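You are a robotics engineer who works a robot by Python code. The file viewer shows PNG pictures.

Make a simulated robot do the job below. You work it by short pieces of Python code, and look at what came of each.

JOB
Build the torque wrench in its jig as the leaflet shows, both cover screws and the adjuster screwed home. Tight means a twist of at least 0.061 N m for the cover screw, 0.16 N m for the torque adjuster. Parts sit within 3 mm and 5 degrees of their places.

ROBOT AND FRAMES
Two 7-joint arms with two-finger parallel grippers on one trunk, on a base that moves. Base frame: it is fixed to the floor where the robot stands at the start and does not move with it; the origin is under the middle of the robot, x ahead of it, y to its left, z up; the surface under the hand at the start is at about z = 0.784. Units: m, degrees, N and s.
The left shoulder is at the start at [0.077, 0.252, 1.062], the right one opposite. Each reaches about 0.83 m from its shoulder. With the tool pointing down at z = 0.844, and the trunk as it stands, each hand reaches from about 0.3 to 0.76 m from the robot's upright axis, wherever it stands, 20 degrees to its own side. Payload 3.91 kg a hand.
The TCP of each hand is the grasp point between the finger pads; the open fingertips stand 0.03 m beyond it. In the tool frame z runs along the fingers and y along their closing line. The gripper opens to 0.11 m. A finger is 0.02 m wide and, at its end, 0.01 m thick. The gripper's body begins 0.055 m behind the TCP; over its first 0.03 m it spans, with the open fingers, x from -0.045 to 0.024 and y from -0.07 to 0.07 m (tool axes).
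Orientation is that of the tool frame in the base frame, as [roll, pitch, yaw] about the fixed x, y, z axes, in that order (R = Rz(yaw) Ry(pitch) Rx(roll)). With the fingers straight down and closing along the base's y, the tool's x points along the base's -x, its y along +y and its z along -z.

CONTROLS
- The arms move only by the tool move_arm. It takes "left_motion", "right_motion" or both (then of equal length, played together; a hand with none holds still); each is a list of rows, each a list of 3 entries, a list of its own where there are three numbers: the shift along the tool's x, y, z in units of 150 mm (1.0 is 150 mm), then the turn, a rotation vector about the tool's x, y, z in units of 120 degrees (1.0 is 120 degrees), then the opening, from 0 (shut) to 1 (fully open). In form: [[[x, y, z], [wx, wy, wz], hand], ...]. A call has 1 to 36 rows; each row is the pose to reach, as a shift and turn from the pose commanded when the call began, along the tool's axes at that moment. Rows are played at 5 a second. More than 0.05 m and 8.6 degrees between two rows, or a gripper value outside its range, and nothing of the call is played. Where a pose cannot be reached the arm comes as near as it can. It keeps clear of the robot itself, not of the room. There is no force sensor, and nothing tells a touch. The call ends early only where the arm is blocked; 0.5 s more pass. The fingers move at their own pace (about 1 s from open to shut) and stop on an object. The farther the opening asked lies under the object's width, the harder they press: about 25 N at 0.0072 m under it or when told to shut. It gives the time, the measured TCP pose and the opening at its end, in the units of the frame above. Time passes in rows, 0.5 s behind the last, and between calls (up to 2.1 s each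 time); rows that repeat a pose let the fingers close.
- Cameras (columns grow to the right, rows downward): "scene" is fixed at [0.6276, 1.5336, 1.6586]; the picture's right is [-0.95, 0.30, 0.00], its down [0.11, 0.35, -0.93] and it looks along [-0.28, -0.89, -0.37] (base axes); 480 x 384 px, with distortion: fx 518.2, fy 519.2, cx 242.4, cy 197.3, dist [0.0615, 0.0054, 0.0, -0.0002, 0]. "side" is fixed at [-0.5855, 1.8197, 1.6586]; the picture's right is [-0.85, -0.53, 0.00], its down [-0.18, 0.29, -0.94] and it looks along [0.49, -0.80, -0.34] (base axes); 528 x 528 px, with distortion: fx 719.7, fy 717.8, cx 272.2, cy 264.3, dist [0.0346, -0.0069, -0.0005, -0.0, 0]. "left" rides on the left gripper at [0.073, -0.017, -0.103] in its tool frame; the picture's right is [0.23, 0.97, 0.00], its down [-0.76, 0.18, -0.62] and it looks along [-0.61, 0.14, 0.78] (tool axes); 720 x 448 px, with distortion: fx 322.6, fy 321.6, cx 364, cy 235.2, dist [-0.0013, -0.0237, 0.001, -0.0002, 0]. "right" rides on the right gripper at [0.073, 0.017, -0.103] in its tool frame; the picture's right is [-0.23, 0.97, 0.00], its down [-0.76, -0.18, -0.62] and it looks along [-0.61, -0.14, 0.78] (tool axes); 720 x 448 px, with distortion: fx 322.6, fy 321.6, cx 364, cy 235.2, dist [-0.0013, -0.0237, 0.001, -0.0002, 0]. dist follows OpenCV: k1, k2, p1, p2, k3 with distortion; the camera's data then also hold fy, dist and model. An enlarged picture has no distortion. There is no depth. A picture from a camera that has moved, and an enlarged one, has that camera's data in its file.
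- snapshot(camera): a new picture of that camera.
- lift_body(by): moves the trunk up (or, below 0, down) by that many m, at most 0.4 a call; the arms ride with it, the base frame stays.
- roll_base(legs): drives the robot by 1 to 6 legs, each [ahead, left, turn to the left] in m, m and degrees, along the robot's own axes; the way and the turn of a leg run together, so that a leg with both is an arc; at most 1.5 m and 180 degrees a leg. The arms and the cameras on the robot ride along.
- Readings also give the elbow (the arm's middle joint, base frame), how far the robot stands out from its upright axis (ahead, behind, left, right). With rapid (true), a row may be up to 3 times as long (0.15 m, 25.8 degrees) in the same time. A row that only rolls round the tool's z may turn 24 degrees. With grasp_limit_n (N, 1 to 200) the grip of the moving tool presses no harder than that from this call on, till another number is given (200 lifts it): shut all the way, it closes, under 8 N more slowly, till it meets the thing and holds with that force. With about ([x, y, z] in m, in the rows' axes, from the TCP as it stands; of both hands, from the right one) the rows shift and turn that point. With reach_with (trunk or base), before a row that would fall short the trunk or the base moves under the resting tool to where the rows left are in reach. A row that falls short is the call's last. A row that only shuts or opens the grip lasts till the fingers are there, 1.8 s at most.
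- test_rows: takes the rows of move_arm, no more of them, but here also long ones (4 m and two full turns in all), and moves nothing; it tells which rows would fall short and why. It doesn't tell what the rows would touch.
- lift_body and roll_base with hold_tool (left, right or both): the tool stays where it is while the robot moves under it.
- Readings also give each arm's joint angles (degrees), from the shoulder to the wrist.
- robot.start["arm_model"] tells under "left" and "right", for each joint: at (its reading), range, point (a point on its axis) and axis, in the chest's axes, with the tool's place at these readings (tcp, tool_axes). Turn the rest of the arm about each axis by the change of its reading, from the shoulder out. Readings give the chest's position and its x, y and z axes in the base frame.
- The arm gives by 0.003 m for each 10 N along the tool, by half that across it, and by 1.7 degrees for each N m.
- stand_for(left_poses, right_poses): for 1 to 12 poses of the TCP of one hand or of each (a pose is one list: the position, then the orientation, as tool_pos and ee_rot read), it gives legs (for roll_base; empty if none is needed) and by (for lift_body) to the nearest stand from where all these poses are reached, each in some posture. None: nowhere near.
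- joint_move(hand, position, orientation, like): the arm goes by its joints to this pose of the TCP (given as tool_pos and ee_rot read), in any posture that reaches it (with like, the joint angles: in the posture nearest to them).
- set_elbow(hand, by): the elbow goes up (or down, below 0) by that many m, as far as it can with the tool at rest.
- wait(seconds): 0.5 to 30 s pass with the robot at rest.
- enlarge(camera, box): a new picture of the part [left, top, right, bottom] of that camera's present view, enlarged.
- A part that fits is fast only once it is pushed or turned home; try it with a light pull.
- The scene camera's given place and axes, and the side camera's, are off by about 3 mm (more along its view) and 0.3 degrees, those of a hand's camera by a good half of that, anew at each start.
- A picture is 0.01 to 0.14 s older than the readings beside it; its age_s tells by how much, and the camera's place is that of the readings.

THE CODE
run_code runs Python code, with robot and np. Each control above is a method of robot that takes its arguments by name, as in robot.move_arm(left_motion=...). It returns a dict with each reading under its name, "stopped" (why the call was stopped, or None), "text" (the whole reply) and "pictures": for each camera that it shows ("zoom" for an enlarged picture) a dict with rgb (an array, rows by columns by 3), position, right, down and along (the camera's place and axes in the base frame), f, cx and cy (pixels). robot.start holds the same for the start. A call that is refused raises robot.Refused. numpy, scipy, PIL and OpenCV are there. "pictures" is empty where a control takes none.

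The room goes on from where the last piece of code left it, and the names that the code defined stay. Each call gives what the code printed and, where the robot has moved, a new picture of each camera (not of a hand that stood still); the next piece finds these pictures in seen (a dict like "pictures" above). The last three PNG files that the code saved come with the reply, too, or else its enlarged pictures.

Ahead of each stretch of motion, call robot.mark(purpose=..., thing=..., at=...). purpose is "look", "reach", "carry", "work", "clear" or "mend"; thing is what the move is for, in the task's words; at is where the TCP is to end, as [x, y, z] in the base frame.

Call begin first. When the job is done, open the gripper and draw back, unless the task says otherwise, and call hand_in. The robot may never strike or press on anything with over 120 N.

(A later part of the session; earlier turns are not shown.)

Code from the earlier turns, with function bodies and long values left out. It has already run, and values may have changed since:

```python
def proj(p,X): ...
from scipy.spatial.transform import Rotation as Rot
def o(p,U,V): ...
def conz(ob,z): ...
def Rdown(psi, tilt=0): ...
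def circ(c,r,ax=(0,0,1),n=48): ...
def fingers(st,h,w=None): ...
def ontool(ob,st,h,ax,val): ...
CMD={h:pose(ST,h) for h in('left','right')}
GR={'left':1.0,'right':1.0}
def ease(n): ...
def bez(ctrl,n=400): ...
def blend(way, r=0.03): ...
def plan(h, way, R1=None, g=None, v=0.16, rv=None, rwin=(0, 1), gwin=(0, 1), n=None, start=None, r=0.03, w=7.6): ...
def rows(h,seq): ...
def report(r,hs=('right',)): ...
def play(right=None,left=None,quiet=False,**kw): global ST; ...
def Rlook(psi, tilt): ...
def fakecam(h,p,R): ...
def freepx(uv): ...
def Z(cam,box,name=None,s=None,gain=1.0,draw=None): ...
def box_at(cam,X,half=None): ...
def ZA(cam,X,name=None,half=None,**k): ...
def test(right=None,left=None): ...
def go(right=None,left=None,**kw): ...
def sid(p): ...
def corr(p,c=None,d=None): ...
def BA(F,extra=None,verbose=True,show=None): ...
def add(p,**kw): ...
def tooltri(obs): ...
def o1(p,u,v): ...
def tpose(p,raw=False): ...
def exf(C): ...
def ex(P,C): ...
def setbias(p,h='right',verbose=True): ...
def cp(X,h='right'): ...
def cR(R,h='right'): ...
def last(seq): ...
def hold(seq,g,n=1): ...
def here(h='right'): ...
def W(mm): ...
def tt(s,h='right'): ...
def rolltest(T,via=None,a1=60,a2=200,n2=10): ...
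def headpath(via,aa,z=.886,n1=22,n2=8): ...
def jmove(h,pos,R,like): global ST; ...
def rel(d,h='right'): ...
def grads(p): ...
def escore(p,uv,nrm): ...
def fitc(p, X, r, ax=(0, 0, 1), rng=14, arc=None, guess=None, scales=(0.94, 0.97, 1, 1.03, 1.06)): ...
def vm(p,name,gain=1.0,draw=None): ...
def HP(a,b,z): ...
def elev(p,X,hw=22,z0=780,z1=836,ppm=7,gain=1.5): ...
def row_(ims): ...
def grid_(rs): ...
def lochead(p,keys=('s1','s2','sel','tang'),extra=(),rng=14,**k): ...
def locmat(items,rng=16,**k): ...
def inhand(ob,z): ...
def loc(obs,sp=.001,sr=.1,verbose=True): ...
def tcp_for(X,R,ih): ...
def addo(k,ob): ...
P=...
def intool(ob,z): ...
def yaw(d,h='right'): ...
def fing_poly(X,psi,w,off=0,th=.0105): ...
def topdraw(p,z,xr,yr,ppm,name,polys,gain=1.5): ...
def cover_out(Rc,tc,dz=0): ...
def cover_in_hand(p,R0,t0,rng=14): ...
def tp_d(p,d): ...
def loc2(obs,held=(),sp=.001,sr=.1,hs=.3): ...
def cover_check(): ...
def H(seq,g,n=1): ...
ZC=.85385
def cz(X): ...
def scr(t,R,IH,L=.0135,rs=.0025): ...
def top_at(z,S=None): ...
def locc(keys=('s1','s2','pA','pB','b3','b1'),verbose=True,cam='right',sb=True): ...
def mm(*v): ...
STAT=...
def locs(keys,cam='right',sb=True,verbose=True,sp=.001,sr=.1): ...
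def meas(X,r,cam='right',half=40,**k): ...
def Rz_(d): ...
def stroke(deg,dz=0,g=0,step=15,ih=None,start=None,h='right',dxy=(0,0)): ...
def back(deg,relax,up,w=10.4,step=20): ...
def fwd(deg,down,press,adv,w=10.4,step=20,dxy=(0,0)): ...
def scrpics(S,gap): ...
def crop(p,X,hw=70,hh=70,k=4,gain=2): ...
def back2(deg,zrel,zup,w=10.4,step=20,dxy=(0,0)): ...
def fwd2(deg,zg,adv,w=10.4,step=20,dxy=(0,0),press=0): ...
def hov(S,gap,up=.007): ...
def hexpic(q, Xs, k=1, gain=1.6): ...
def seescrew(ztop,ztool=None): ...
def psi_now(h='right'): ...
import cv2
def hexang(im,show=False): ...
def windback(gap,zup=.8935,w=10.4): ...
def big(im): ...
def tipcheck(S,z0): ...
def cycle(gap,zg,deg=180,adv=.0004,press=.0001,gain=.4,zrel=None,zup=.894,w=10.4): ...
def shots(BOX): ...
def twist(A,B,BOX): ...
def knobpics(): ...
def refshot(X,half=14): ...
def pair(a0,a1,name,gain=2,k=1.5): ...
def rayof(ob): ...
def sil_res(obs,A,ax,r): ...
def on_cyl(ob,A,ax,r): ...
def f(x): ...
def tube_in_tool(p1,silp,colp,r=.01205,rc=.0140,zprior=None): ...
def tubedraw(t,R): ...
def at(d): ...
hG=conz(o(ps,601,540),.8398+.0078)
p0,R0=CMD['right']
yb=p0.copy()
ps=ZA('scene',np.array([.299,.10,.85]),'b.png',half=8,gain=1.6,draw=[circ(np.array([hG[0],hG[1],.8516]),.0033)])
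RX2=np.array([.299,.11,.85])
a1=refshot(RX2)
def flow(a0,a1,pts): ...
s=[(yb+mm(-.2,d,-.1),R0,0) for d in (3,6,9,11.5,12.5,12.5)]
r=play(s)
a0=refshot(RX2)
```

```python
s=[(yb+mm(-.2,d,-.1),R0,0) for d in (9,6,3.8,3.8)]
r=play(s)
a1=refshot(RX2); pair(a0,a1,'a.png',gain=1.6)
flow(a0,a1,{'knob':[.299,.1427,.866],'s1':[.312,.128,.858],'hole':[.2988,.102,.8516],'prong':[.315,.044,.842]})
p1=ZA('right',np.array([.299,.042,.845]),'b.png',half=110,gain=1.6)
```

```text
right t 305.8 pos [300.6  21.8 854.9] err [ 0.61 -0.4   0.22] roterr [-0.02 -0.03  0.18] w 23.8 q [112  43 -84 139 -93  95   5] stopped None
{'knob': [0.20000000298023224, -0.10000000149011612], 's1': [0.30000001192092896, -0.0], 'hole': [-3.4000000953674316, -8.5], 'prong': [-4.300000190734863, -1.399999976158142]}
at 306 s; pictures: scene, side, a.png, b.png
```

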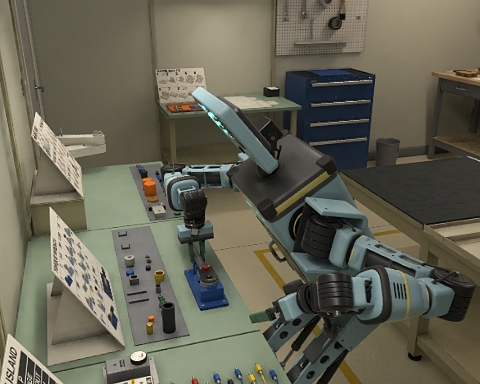

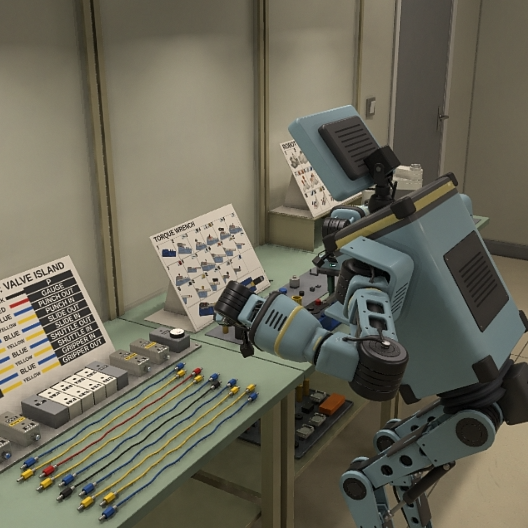

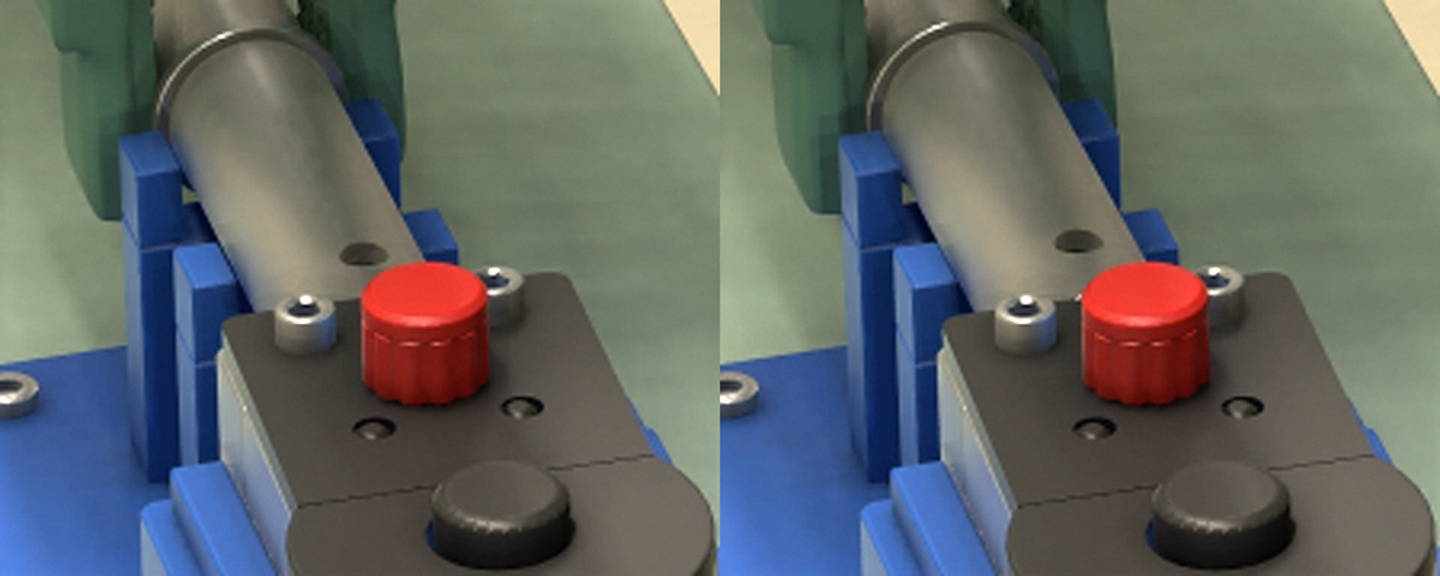

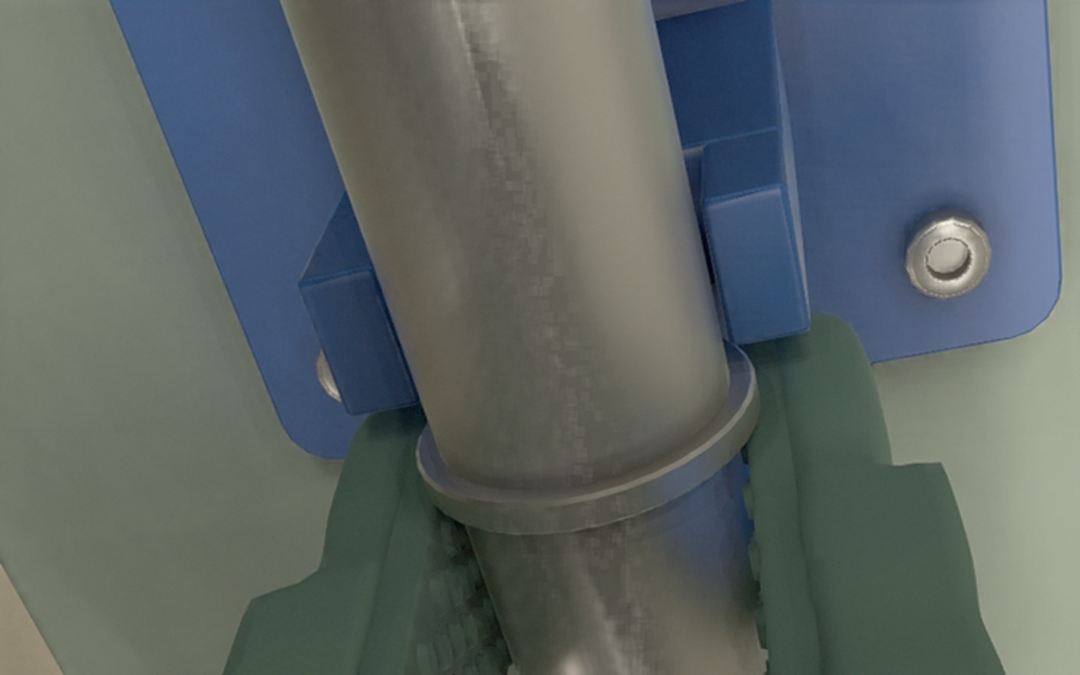

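```python
Rr=Rot.from_euler('y',1.0,degrees=True).as_matrix()
piv=yb+R0@np.array([0,0,.0152])
def at(d,Rr): 
    R=Rr@R0; return (piv+mm(-.3,d,-.3)-R@np.array([0,0,.0152]),R,0)
s=[at(5.5,Rr),at(7,Rr),at(7,Rr)]
r=play(s)
hX=np.array([.29855,.1024,.8518])
ps=ZA('scene',np.array([.299,.10,.85]),'b.png',half=8,gain=1.6,draw=[circ(hX,.0033),circ(np.array([.2987,.110,.8398]),.012,(0,1,0))])
pl=ZA('left',np.array([.299,.10,.85]),'c.png',half=10,gain=1.8,draw=[circ(hX,.0033),circ(np.array([.2987,.110,.8398]),.012,(0,1,0))])
```

```text
right t 306.4 pos [301.   24.1 855.1] err [ 0.85 -1.3   0.64] roterr [ 0.17 -0.13  0.08] w 23.8 q [112  42 -84 138 -92  95   5] stopped None
at 306 s; pictures: scene, side, b.png, c.png
```

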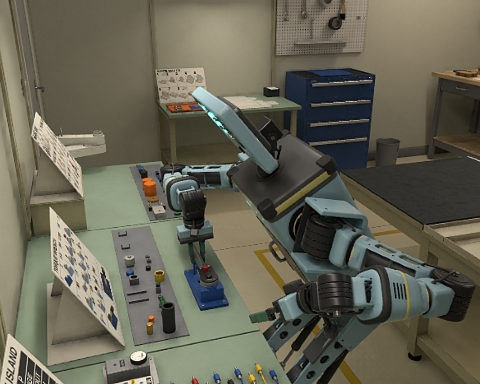

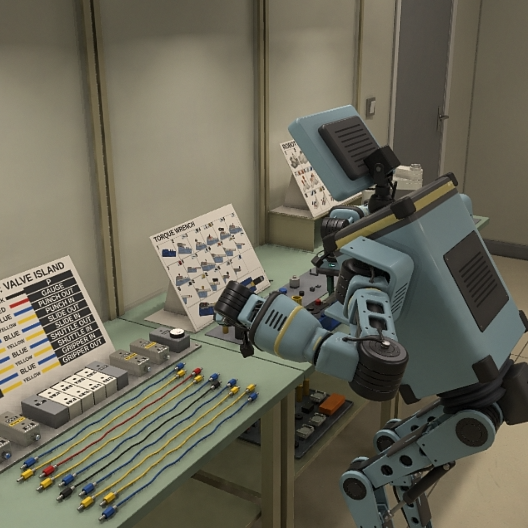

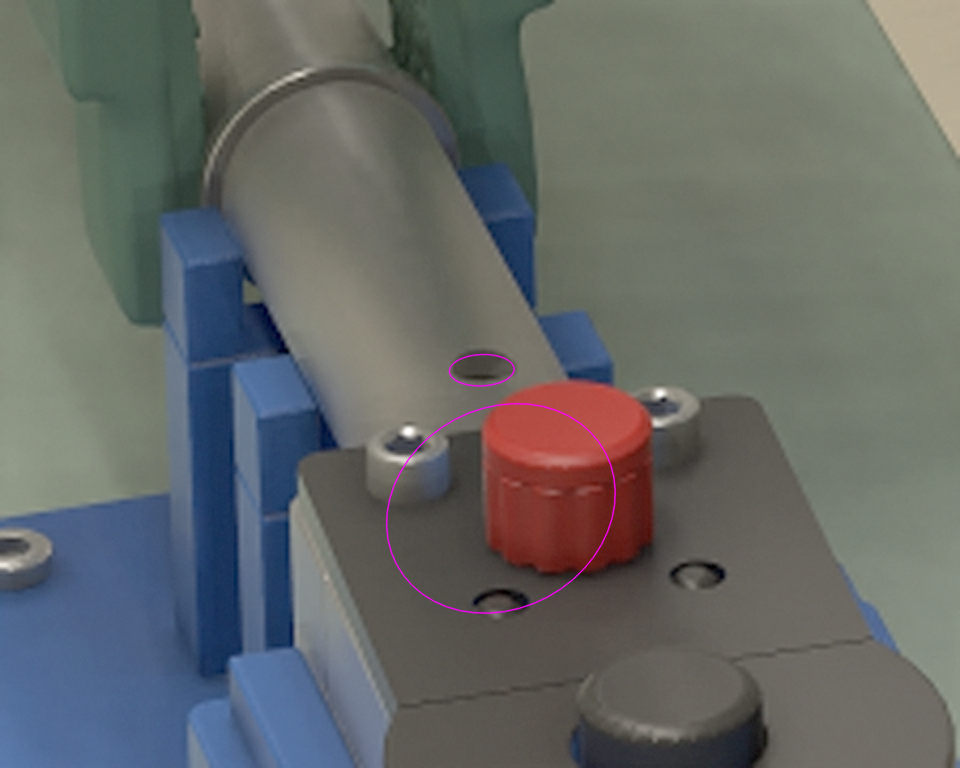

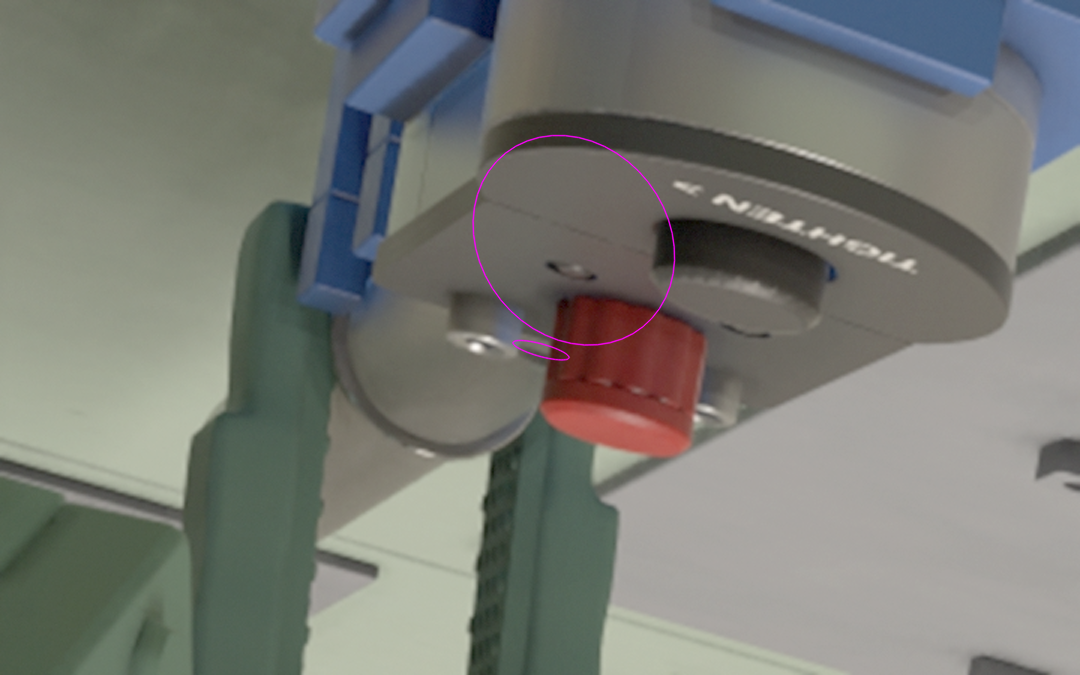

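```python
p0,R0=CMD['right']; g=32/110
robot.mark(purpose='clear',thing='handle tube',at=[.3,.024,.895])
b=p0+mm(0,-.8,0)
s=[(b,R0,0),(b,R0,g),(b+[0,0,.006],R0,g),(b+[0,0,.02],R0,g),(b+[0,0,.036],R0,g)]
X=P['pin'].copy(); Rg=Rdown(90); IH=np.array([.002,0,.0235]); G=tcp_for(X,Rg,IH)
s2=plan('right',[b+[.02,.012,.052],cp(G+[-.03,-.02,.058]),cp(G+[0,0,.034]),cp(G+[0,0,.022])],cR(Rg),g=22/110,v=.17,gwin=(.1,.6),start=s[-1])
s2+=[(cp(G+[0,0,.018]),cR(Rg),22/110),(cp(G+[0,0,.016]),cR(Rg),22/110)]
print(tt(s+s2))
r=play(s)
ps=ZA('scene',np.array([.299,.10,.85]),'b.png',half=8,gain=1.6,draw=[circ(hX,.0033)])
robot.mark(purpose='reach',thing='pivot pin',at=[float(v) for v in G])
r=play(s2)
p=ZA('right',X,'a.png',half=50,gain=1.8,draw=[circ(X,.0049)])
ps=ZA('scene',np.array([.299,.04,.84]),'c.png',half=30,gain=1.6)
```

```text
OK
right t 308.1 pos [301.9  24.7 891.1] err [1.75 0.1  0.64] roterr [ 0.27 -0.12  0.08] w 31.6 q [116  42 -79 138 -85  97   6] stopped None
right t 310.5 pos [447.4 107.5 855.3] err [ 0.68 -0.59  0.32] roterr [0.09 0.17 0.23] w 22.6 q [115  24 -84 104 -96  94 -11] stopped None
at 310 s; pictures: scene, right, side, b.png, a.png, c.png
```

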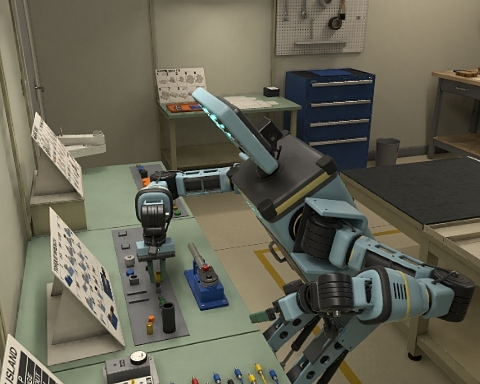

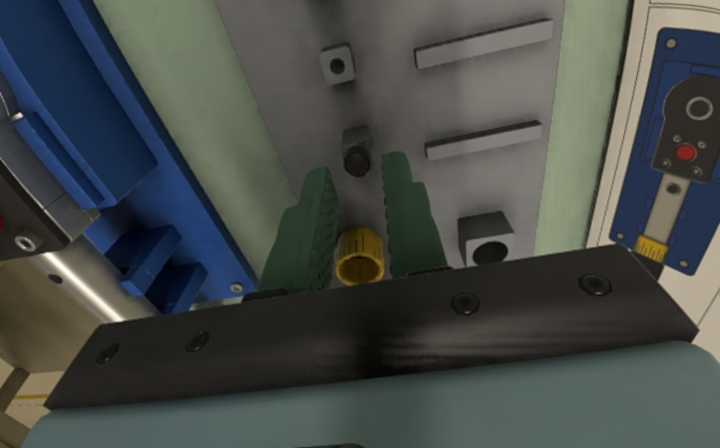

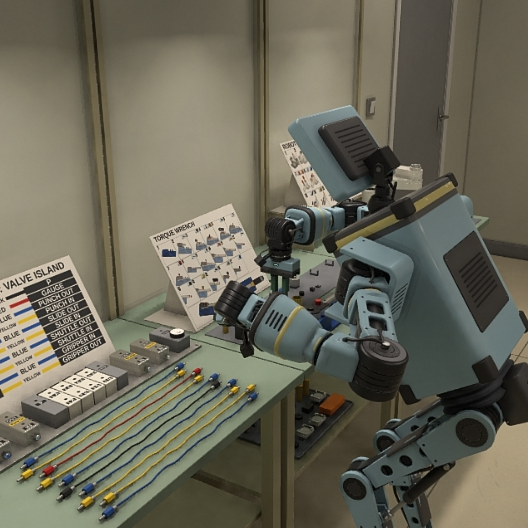

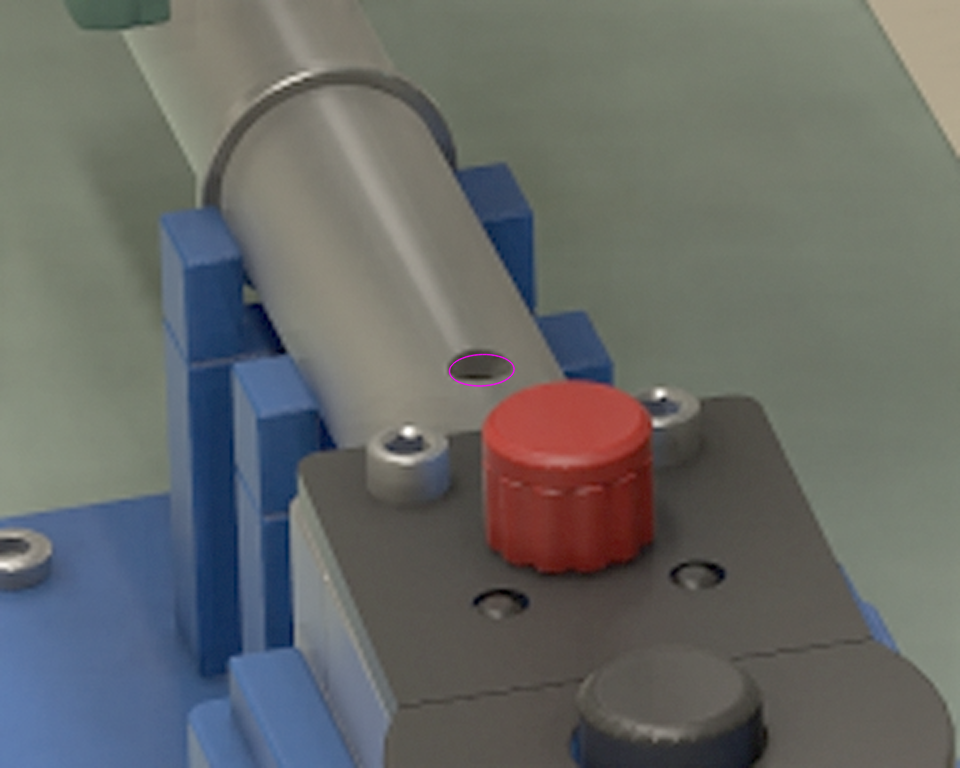

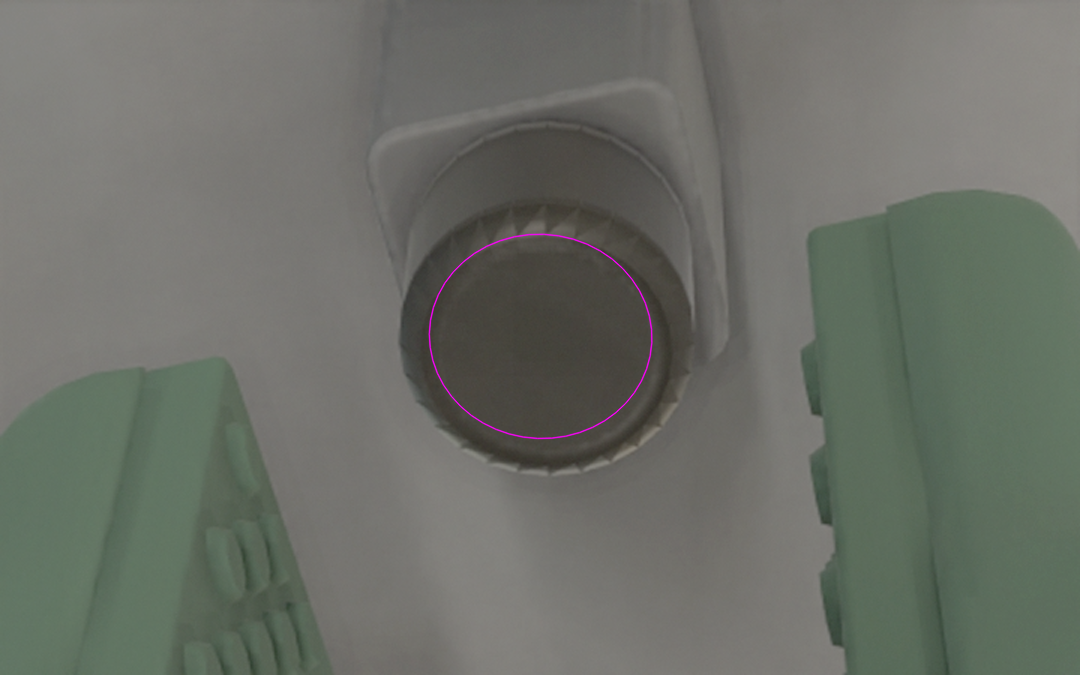

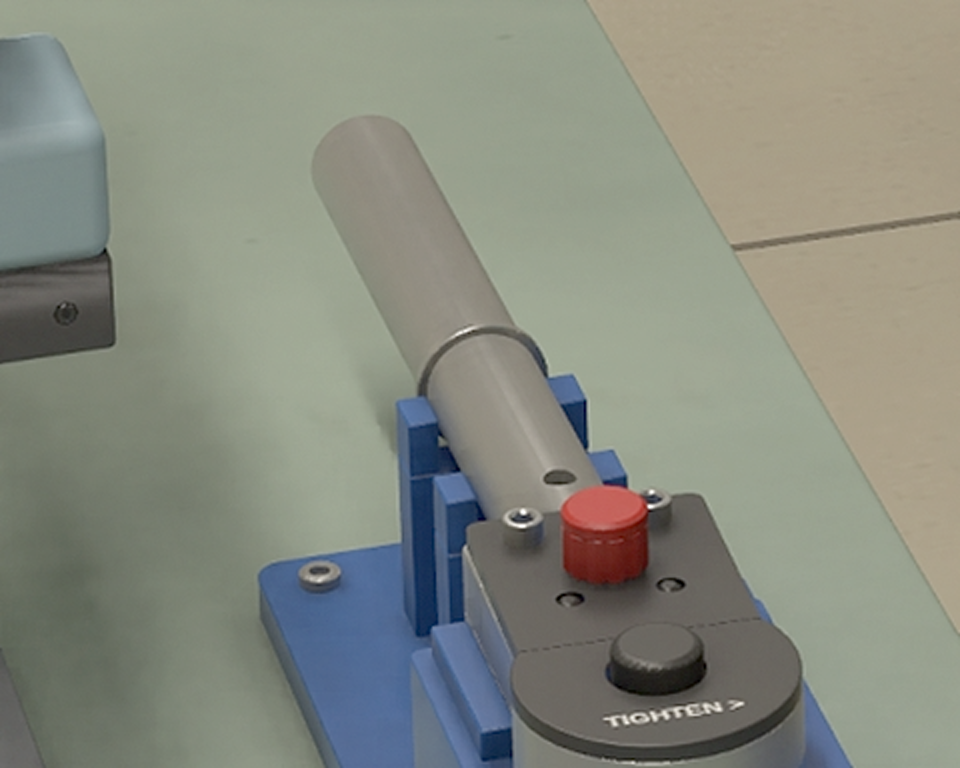

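```python
pleaf=Z('right',[560,20,720,300],'c.png',gain=1.2)
ob=o(p,547,346); ih=inhand(ob,X[2]); print(ih*1000, intool(ob,.0395)*1000)
ih=intool(ob,.0397)
p0,R0=CMD['right']; g=GR['right']
d=R0@(ih-IH); print(d*1000)
s=[(p0+d*np.array([a,a,f]),R0,g) for a,f in ((.5,.25),(.9,.6),(1,.88),(1,1),(1,1))]+[(p0+d,R0,0)]
r=play(s)
p=ZA('right',X,'a.png',half=45,gain=1.8,draw=[circ(X,.0049)])
```

```text
[ 1.9385 -0.7523 40.9279] [ 2.6243 -0.5585 39.5   ]
[ -0.5108   0.5001 -16.2034]
right t 311.9 pos [446.9 106.9 838.5] err [ 0.69 -1.69 -0.27] roterr [0.09 0.17 0.23] w 11.6 q [114  24 -85 104 -97  93 -11] stopped None
at 312 s; pictures: scene, right, side, c.png, a.png
```

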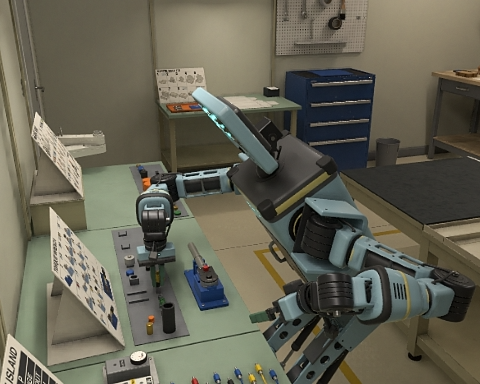

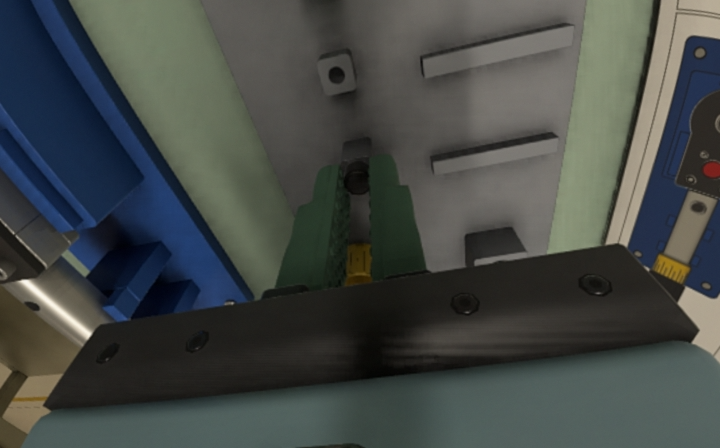

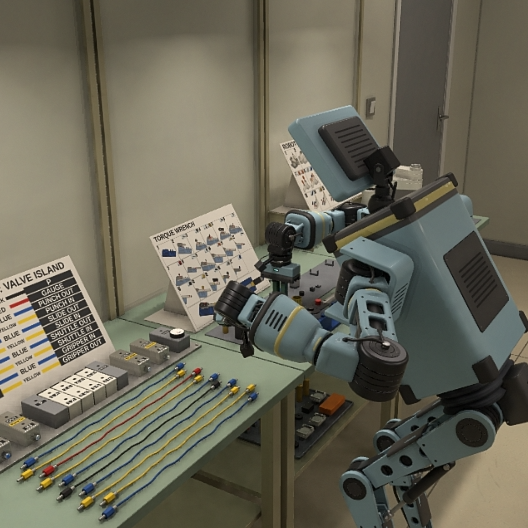

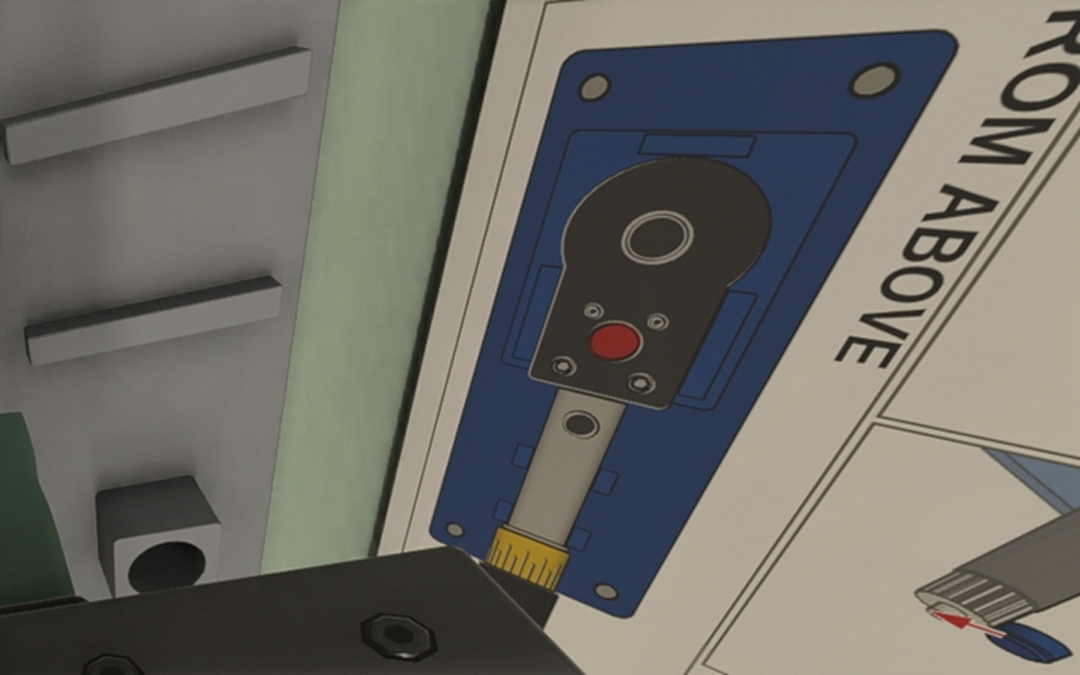

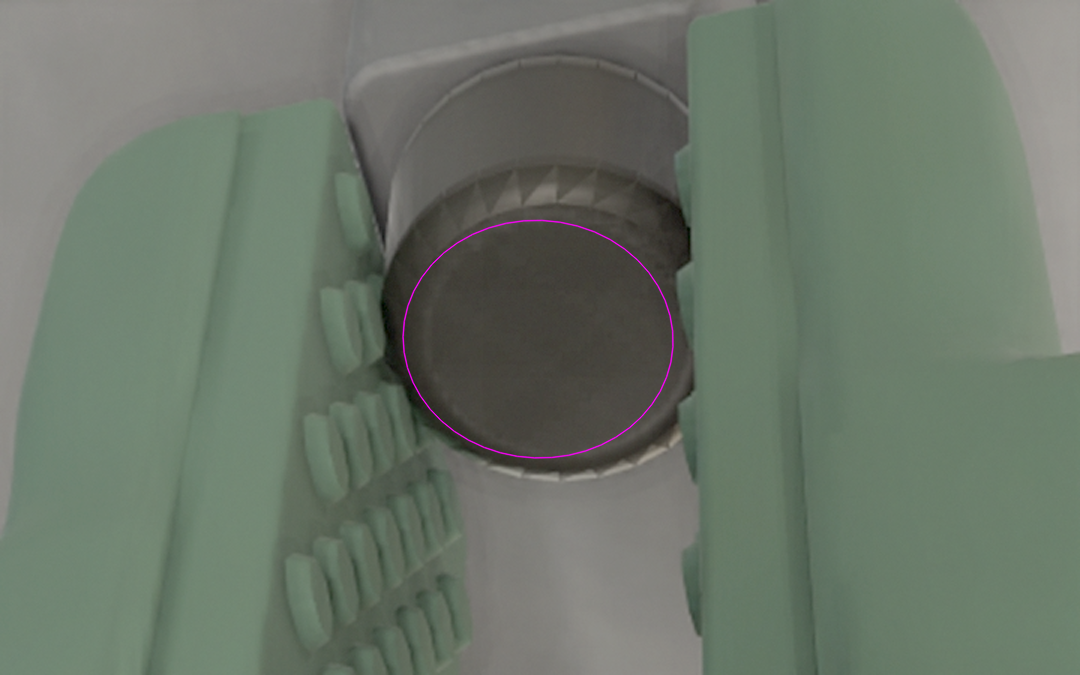

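```python
ob=o(p,559,338); print(inhand(ob,X[2])*1000, intool(ob,.0235)*1000)
IH=intool(ob,.0236); LP=.0095+.022
hX=np.array([.2987,.1022,.8521])
T1=tcp_for(hX+[0,0,.006+LP],Rg,IH)
robot.mark(purpose='carry',thing='pivot pin',at=[float(v) for v in tcp_for(hX+[0,0,.0095],Rg,IH)])
p0,R0=CMD['right']
s=[(p0+[0,0,dz],R0,0) for dz in (.004,.013,.028)]
s+=plan('right',[p0+[0,0,.06],cp(T1+[.07,0,.018]),cp(T1+[0,0,.014]),cp(T1+[0,0,.005])],R0,v=.15,start=s[-1])
s+=[(cp(T1+[0,0,.002]),R0,0),(cp(T1),R0,0)]
r=go(s)
def pindraw(t,R):
    a=R[:,2]; c=t+R@IH
    return [circ(c,.0049,a),circ(c+a*.0095,.0063,a),circ(c+a*LP,.0029,a),circ(hX,.0032)]
p=locs(('b3','b4','gstand'),sb=False)
t,R=tpose(p); tip=t+R@(IH+[0,0,LP]); print('tip',tip*1000)
ps=ZA('scene',tip,'b.png',half=8,gain=1.6,draw=pindraw(t,R))
pl=ZA('left',tip,'c.png',half=10,gain=1.8,draw=pindraw(t,R))
q=ZA('right',tip,'a.png',half=45,gain=1.8,draw=pindraw(t,R))
```

```text
[ 1.5198 -0.0984 23.9588] [ 1.772  -0.0299 23.5   ]
right t 315.0 pos [299.8  99.3 913. ] err [ 0.36 -1.78 -0.2 ] roterr [0.09 0.17 0.23] w 11.6 q [121  26 -80 133 -85  98  17] stopped None
raw {'b3': [-0.7, -0.1], 'b4': [0.62, -1.19], 'gstand': [-0.92, -0.24]}
loc [0.06 1.57 1.14] [ 0.002 -0.003 -0.156] res px [ 9.3  3.9 -2.9 -2.2 -0.2 -0.2]
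fit {'b3': [-0.78, 0.61], 'b4': [0.2, -0.3], 'gstand': [0.03, -0.03]}
tip [298.5522 103.65   859.3829]
at 315 s; pictures: scene, right, side, b.png, c.png, a.png
```

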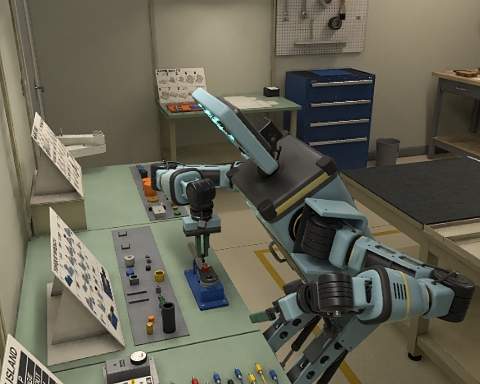

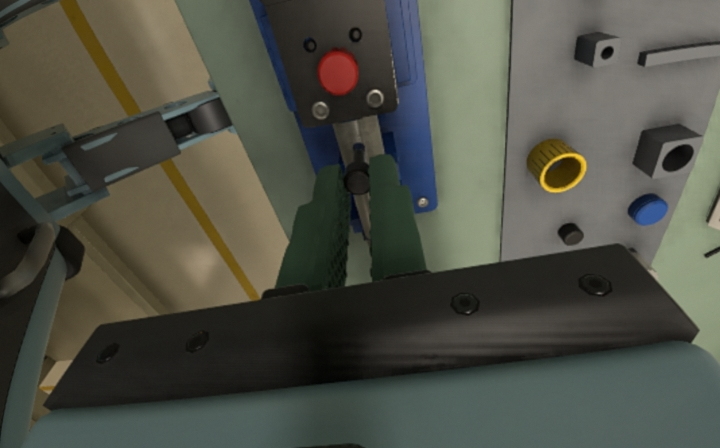

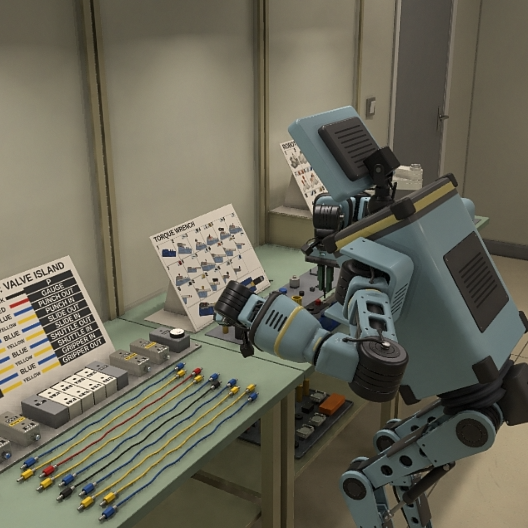

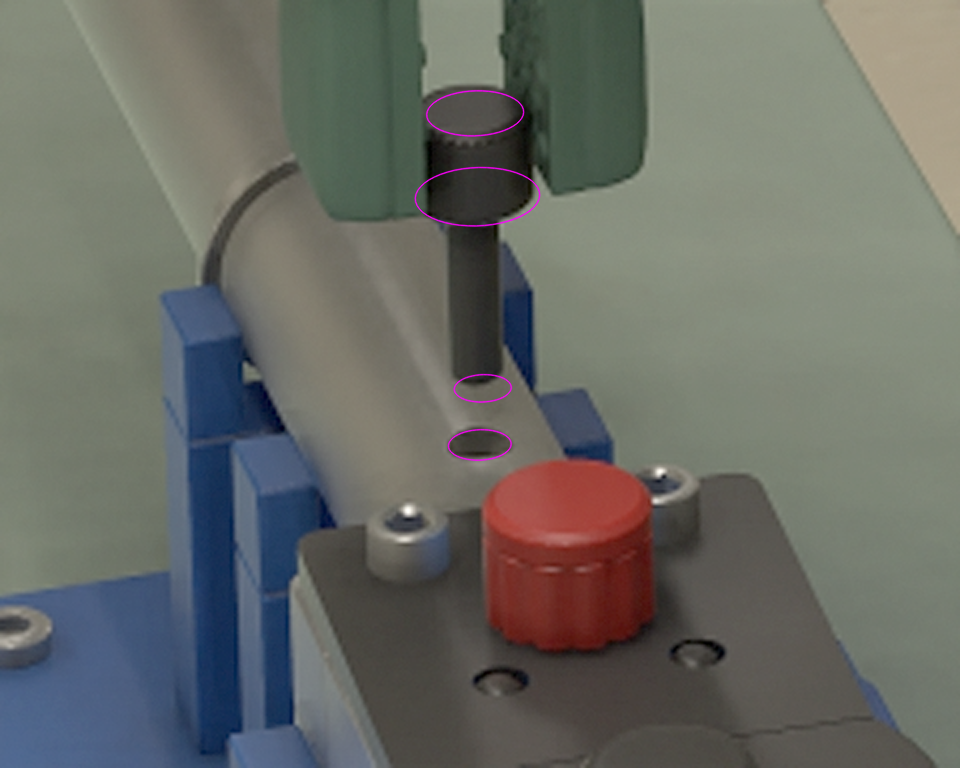

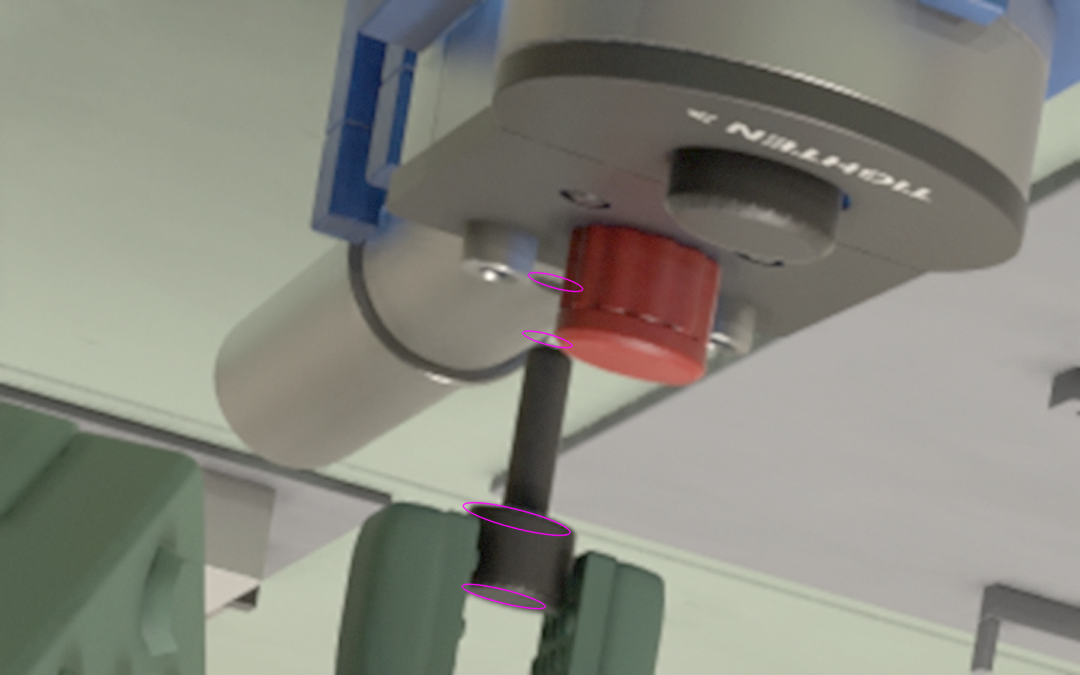

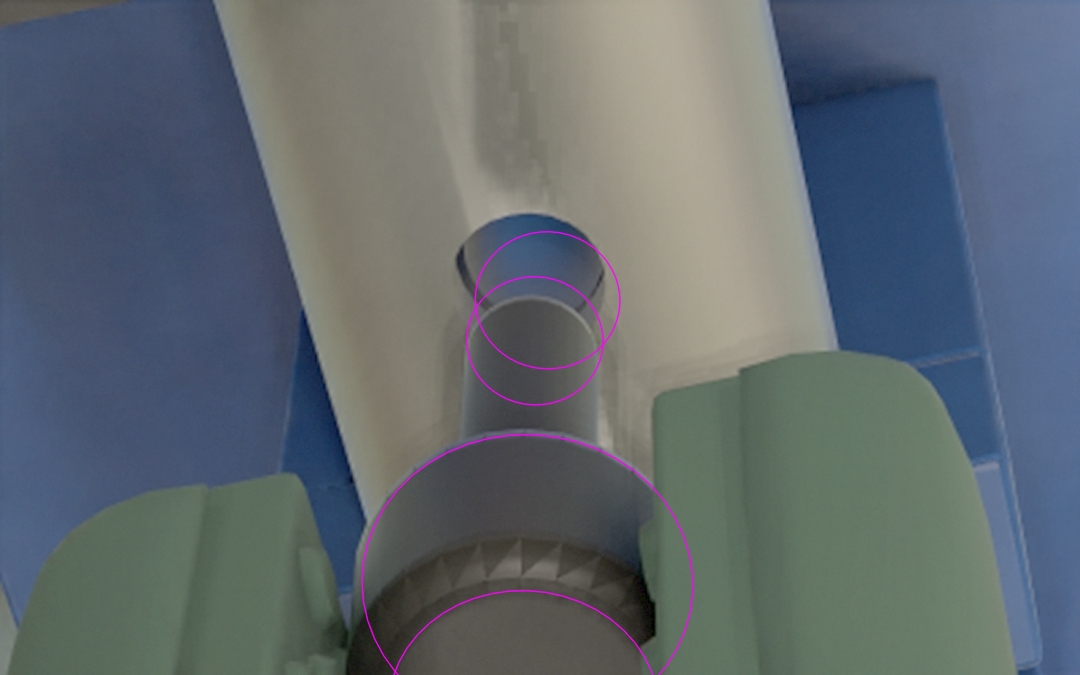

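```python
STAT['pA']=(np.array([.2889,.1533,ZC]),.0027); STAT['pB']=(np.array([.3089,.1528,ZC]),.0027)
STAT['scr2']=(np.array([.4460,.1496,.7972]),.003)
STAT['pinst']=(np.array([.4460,.1095,.806]),.0033)
p=locs(('b3','gstand','puck','pA','pB'),sb=True)
LP=.0095+.020
t,R=tpose(p); tip=t+R@(IH+[0,0,LP]); print('tip',tip*1000)
hm=conz(o(q,531,281),.8521); print('hole',hm*1000)
print('ring',meas(P['ring'],.0152,half=50)*1000,'pinstand',meas(*STAT['pinst'])*1000)
q=ZA('right',tip,'a.png',half=45,gain=1.8,draw=pindraw(t,R)[:3]+[circ(hm,.0032),circ(hm-[0,0,.0042],.0031)])
```

```text
raw {'b3': [-0.79, 0.55], 'gstand': [-0.06, -0.01], 'puck': [-0.42, 0.16], 'pA': [-0.52, 0.78], 'pB': [-0.5, 0.71]}
loc [0.67 0.82 0.66] [-0.052  0.047 -0.046] res px [ 1.8  0.1 -0.2 -0.4 -0.7  0.7 -0.5  0.4  0.3 -0.6]
fit {'b3': [-0.16, 0.04], 'gstand': [0.03, -0.04], 'puck': [0.05, 0.08], 'pA': [0.03, 0.01], 'pB': [-0.02, -0.02]}
true [299.11 101.08 914.  ] bias [-0.33 -0.    0.8 ] [0.14 0.22 0.13]
tip [299.1081 102.8465 860.898 ]
hole [298.8203 102.6386 852.1   ]
ring [430.1411  35.247  809.8   ] pinstand [446.494  109.7451 806.    ]
at 315 s; pictures: a.png
```

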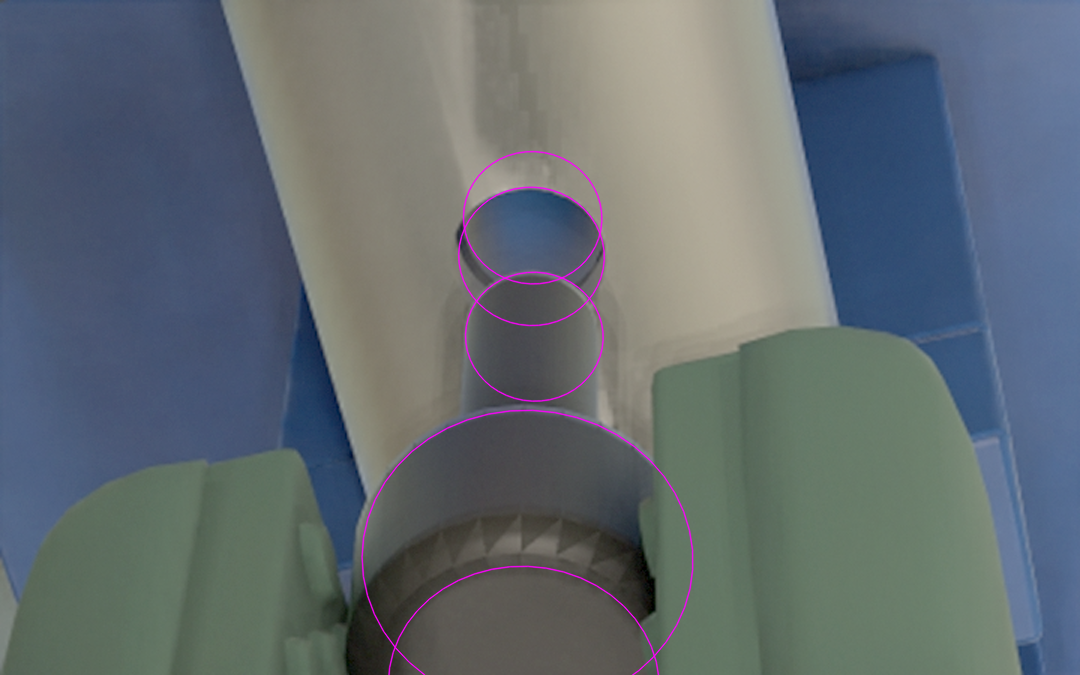

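```python
hX=hm.copy(); hX[2]=.8521
d=hX+[0,0,.0012]-tip+mm(.15,0,0); print(d*1000)
p0,R0=CMD['right']
r=play([(p0+d*f,R0,0) for f in (.4,.8,1)])
p=locs(('b3','gstand','puck','pA','pB'),sb=False)
t,R=tpose(p); tip=t+R@(IH+[0,0,LP]); print('tip-hole',(tip-hX)*1000)
ps=ZA('scene',tip,'b.png',half=8,gain=1.6)
q=ZA('right',tip,'a.png',half=45,gain=1.8,draw=pindraw(t,R))
```

```text
[-0.1378 -0.2079 -7.598 ]
right t 316.0 pos [300.6 100.1 904.7] err [ 1.29 -0.78 -0.9 ] roterr [0.09 0.17 0.23] w 11.6 q [120  26 -80 133 -86  98  17] stopped None
raw {'b3': [0.34, -0.84], 'gstand': [1.48, -1.25], 'puck': [1.01, -1.2], 'pA': [0.37, 0.11], 'pB': [0.65, 0.25]}
loc [-0.59 -0.31 -1.41] [ 0.019 -0.069  0.142] res px [ 0.2 -0.5  0.5 -1.7 -0.9  1.6  0.4 -1.6 -0.4  3.5]
fit {'b3': [-0.02, -0.05], 'gstand': [0.02, -0.17], 'puck': [0.04, 0.2], 'pA': [-0.04, -0.06], 'pB': [0.05, 0.13]}
tip-hole [-0.1789 -0.6442  0.2591]
at 316 s; pictures: scene, right, side, b.png, a.png
```

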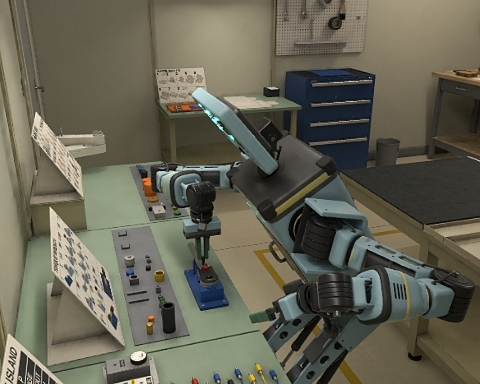

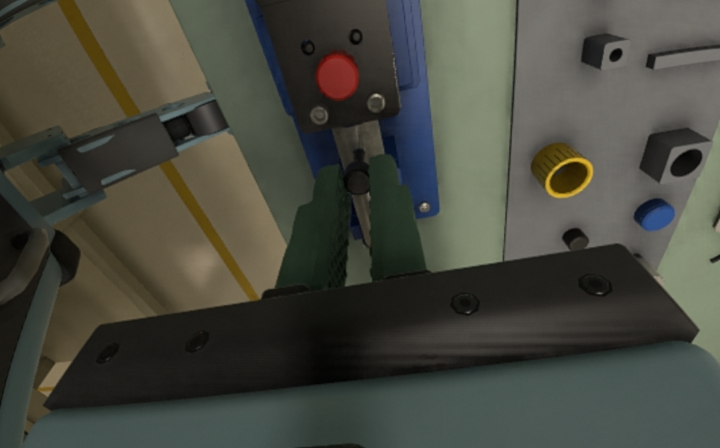

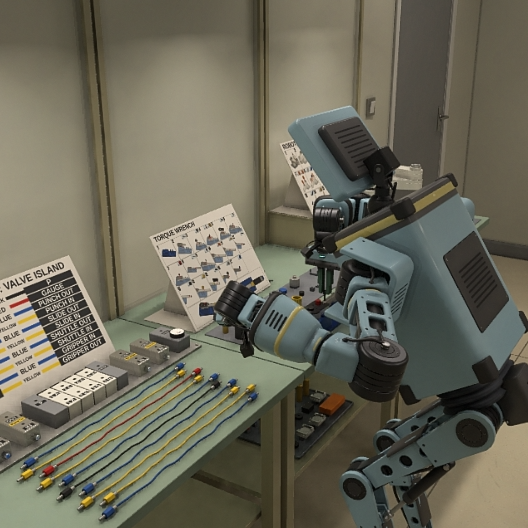

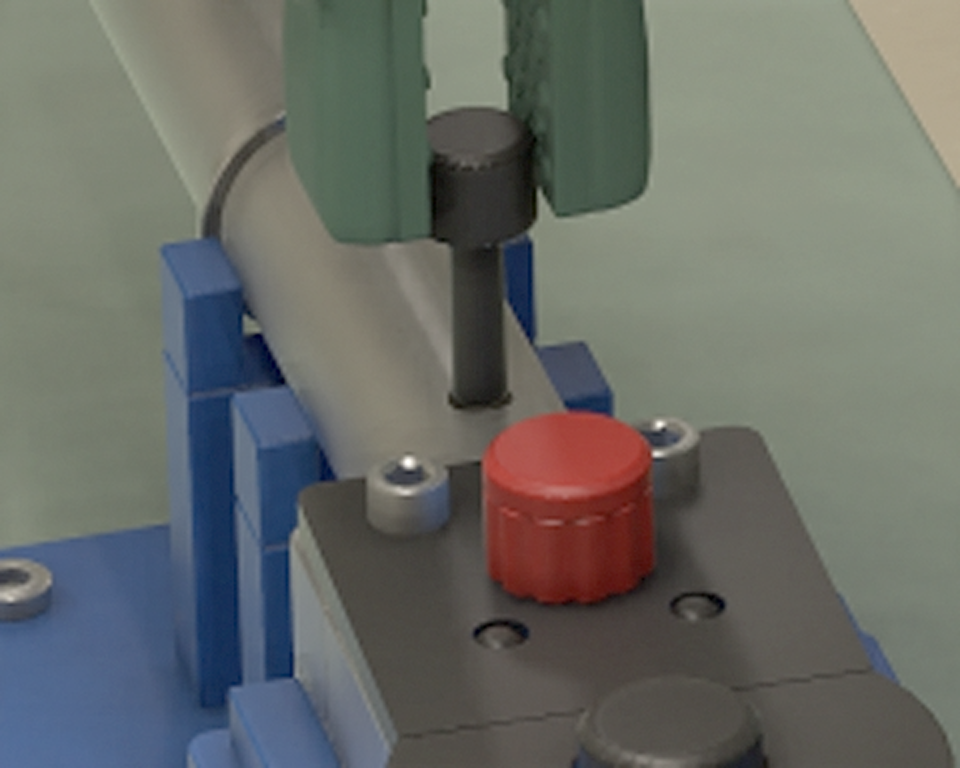

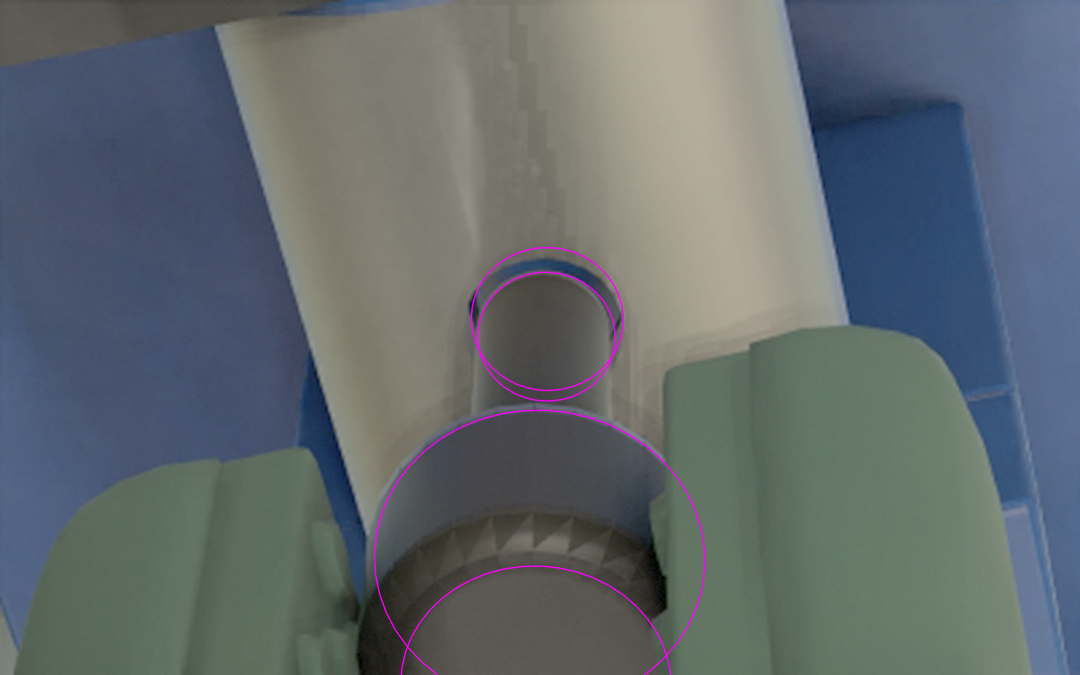

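```python
p0,R0=CMD['right']; pb=p0+mm(0,.1,0)
r=play([(pb+mm(0,0,-z),R0,0) for z in (1,2.5,4.5,7,9.5)])
ez=r['right_tool_pos'][2]-CMD['right'][0][2]
if ez<.0012:
    r=play([(pb+mm(0,0,-z),R0,0) for z in (12,15,18,20)])
p=locs(('b3','gstand','puck','pA','pB'),sb=False)
t,R=tpose(p); tip=t+R@(IH+[0,0,LP]); print('tip-hole',(tip-hX)*1000)
ps=ZA('scene',hX,'b.png',half=8,gain=1.6)
q=ZA('right',t+R@IH,'a.png',half=55,gain=1.8,draw=pindraw(t,R)[:2])
```

```text
right t 317.3 pos [300.6 100.4 899.1] err [ 1.29 -0.58  3.  ] roterr [0.09 0.17 0.23] w 11.6 q [119  26 -81 133 -87  97  17] stopped None
raw {'b3': [0.02, -0.57], 'gstand': [0.28, -0.54], 'puck': [1.02, 1.65], 'pA': [0.06, -0.14], 'pB': [0.11, -0.16]}
dropped [ 0.4558 -0.0416  0.7974]
loc [-0.12  0.06 -0.4 ] [ 0.058 -0.047  0.046] res px [-0.2 -0.3  0.2  0.   0.   0.1 -0.   0. ]
fit {'b3': [0.01, -0.04], 'gstand': [-0.01, 0.01], 'puck': [0.8, 2.37], 'pA': [-0.0, 0.0], 'pB': [0.0, 0.0]}
tip-hole [ 0.0104 -0.6353 -6.9797]
at 317 s; pictures: scene, right, side, b.png, a.png
```

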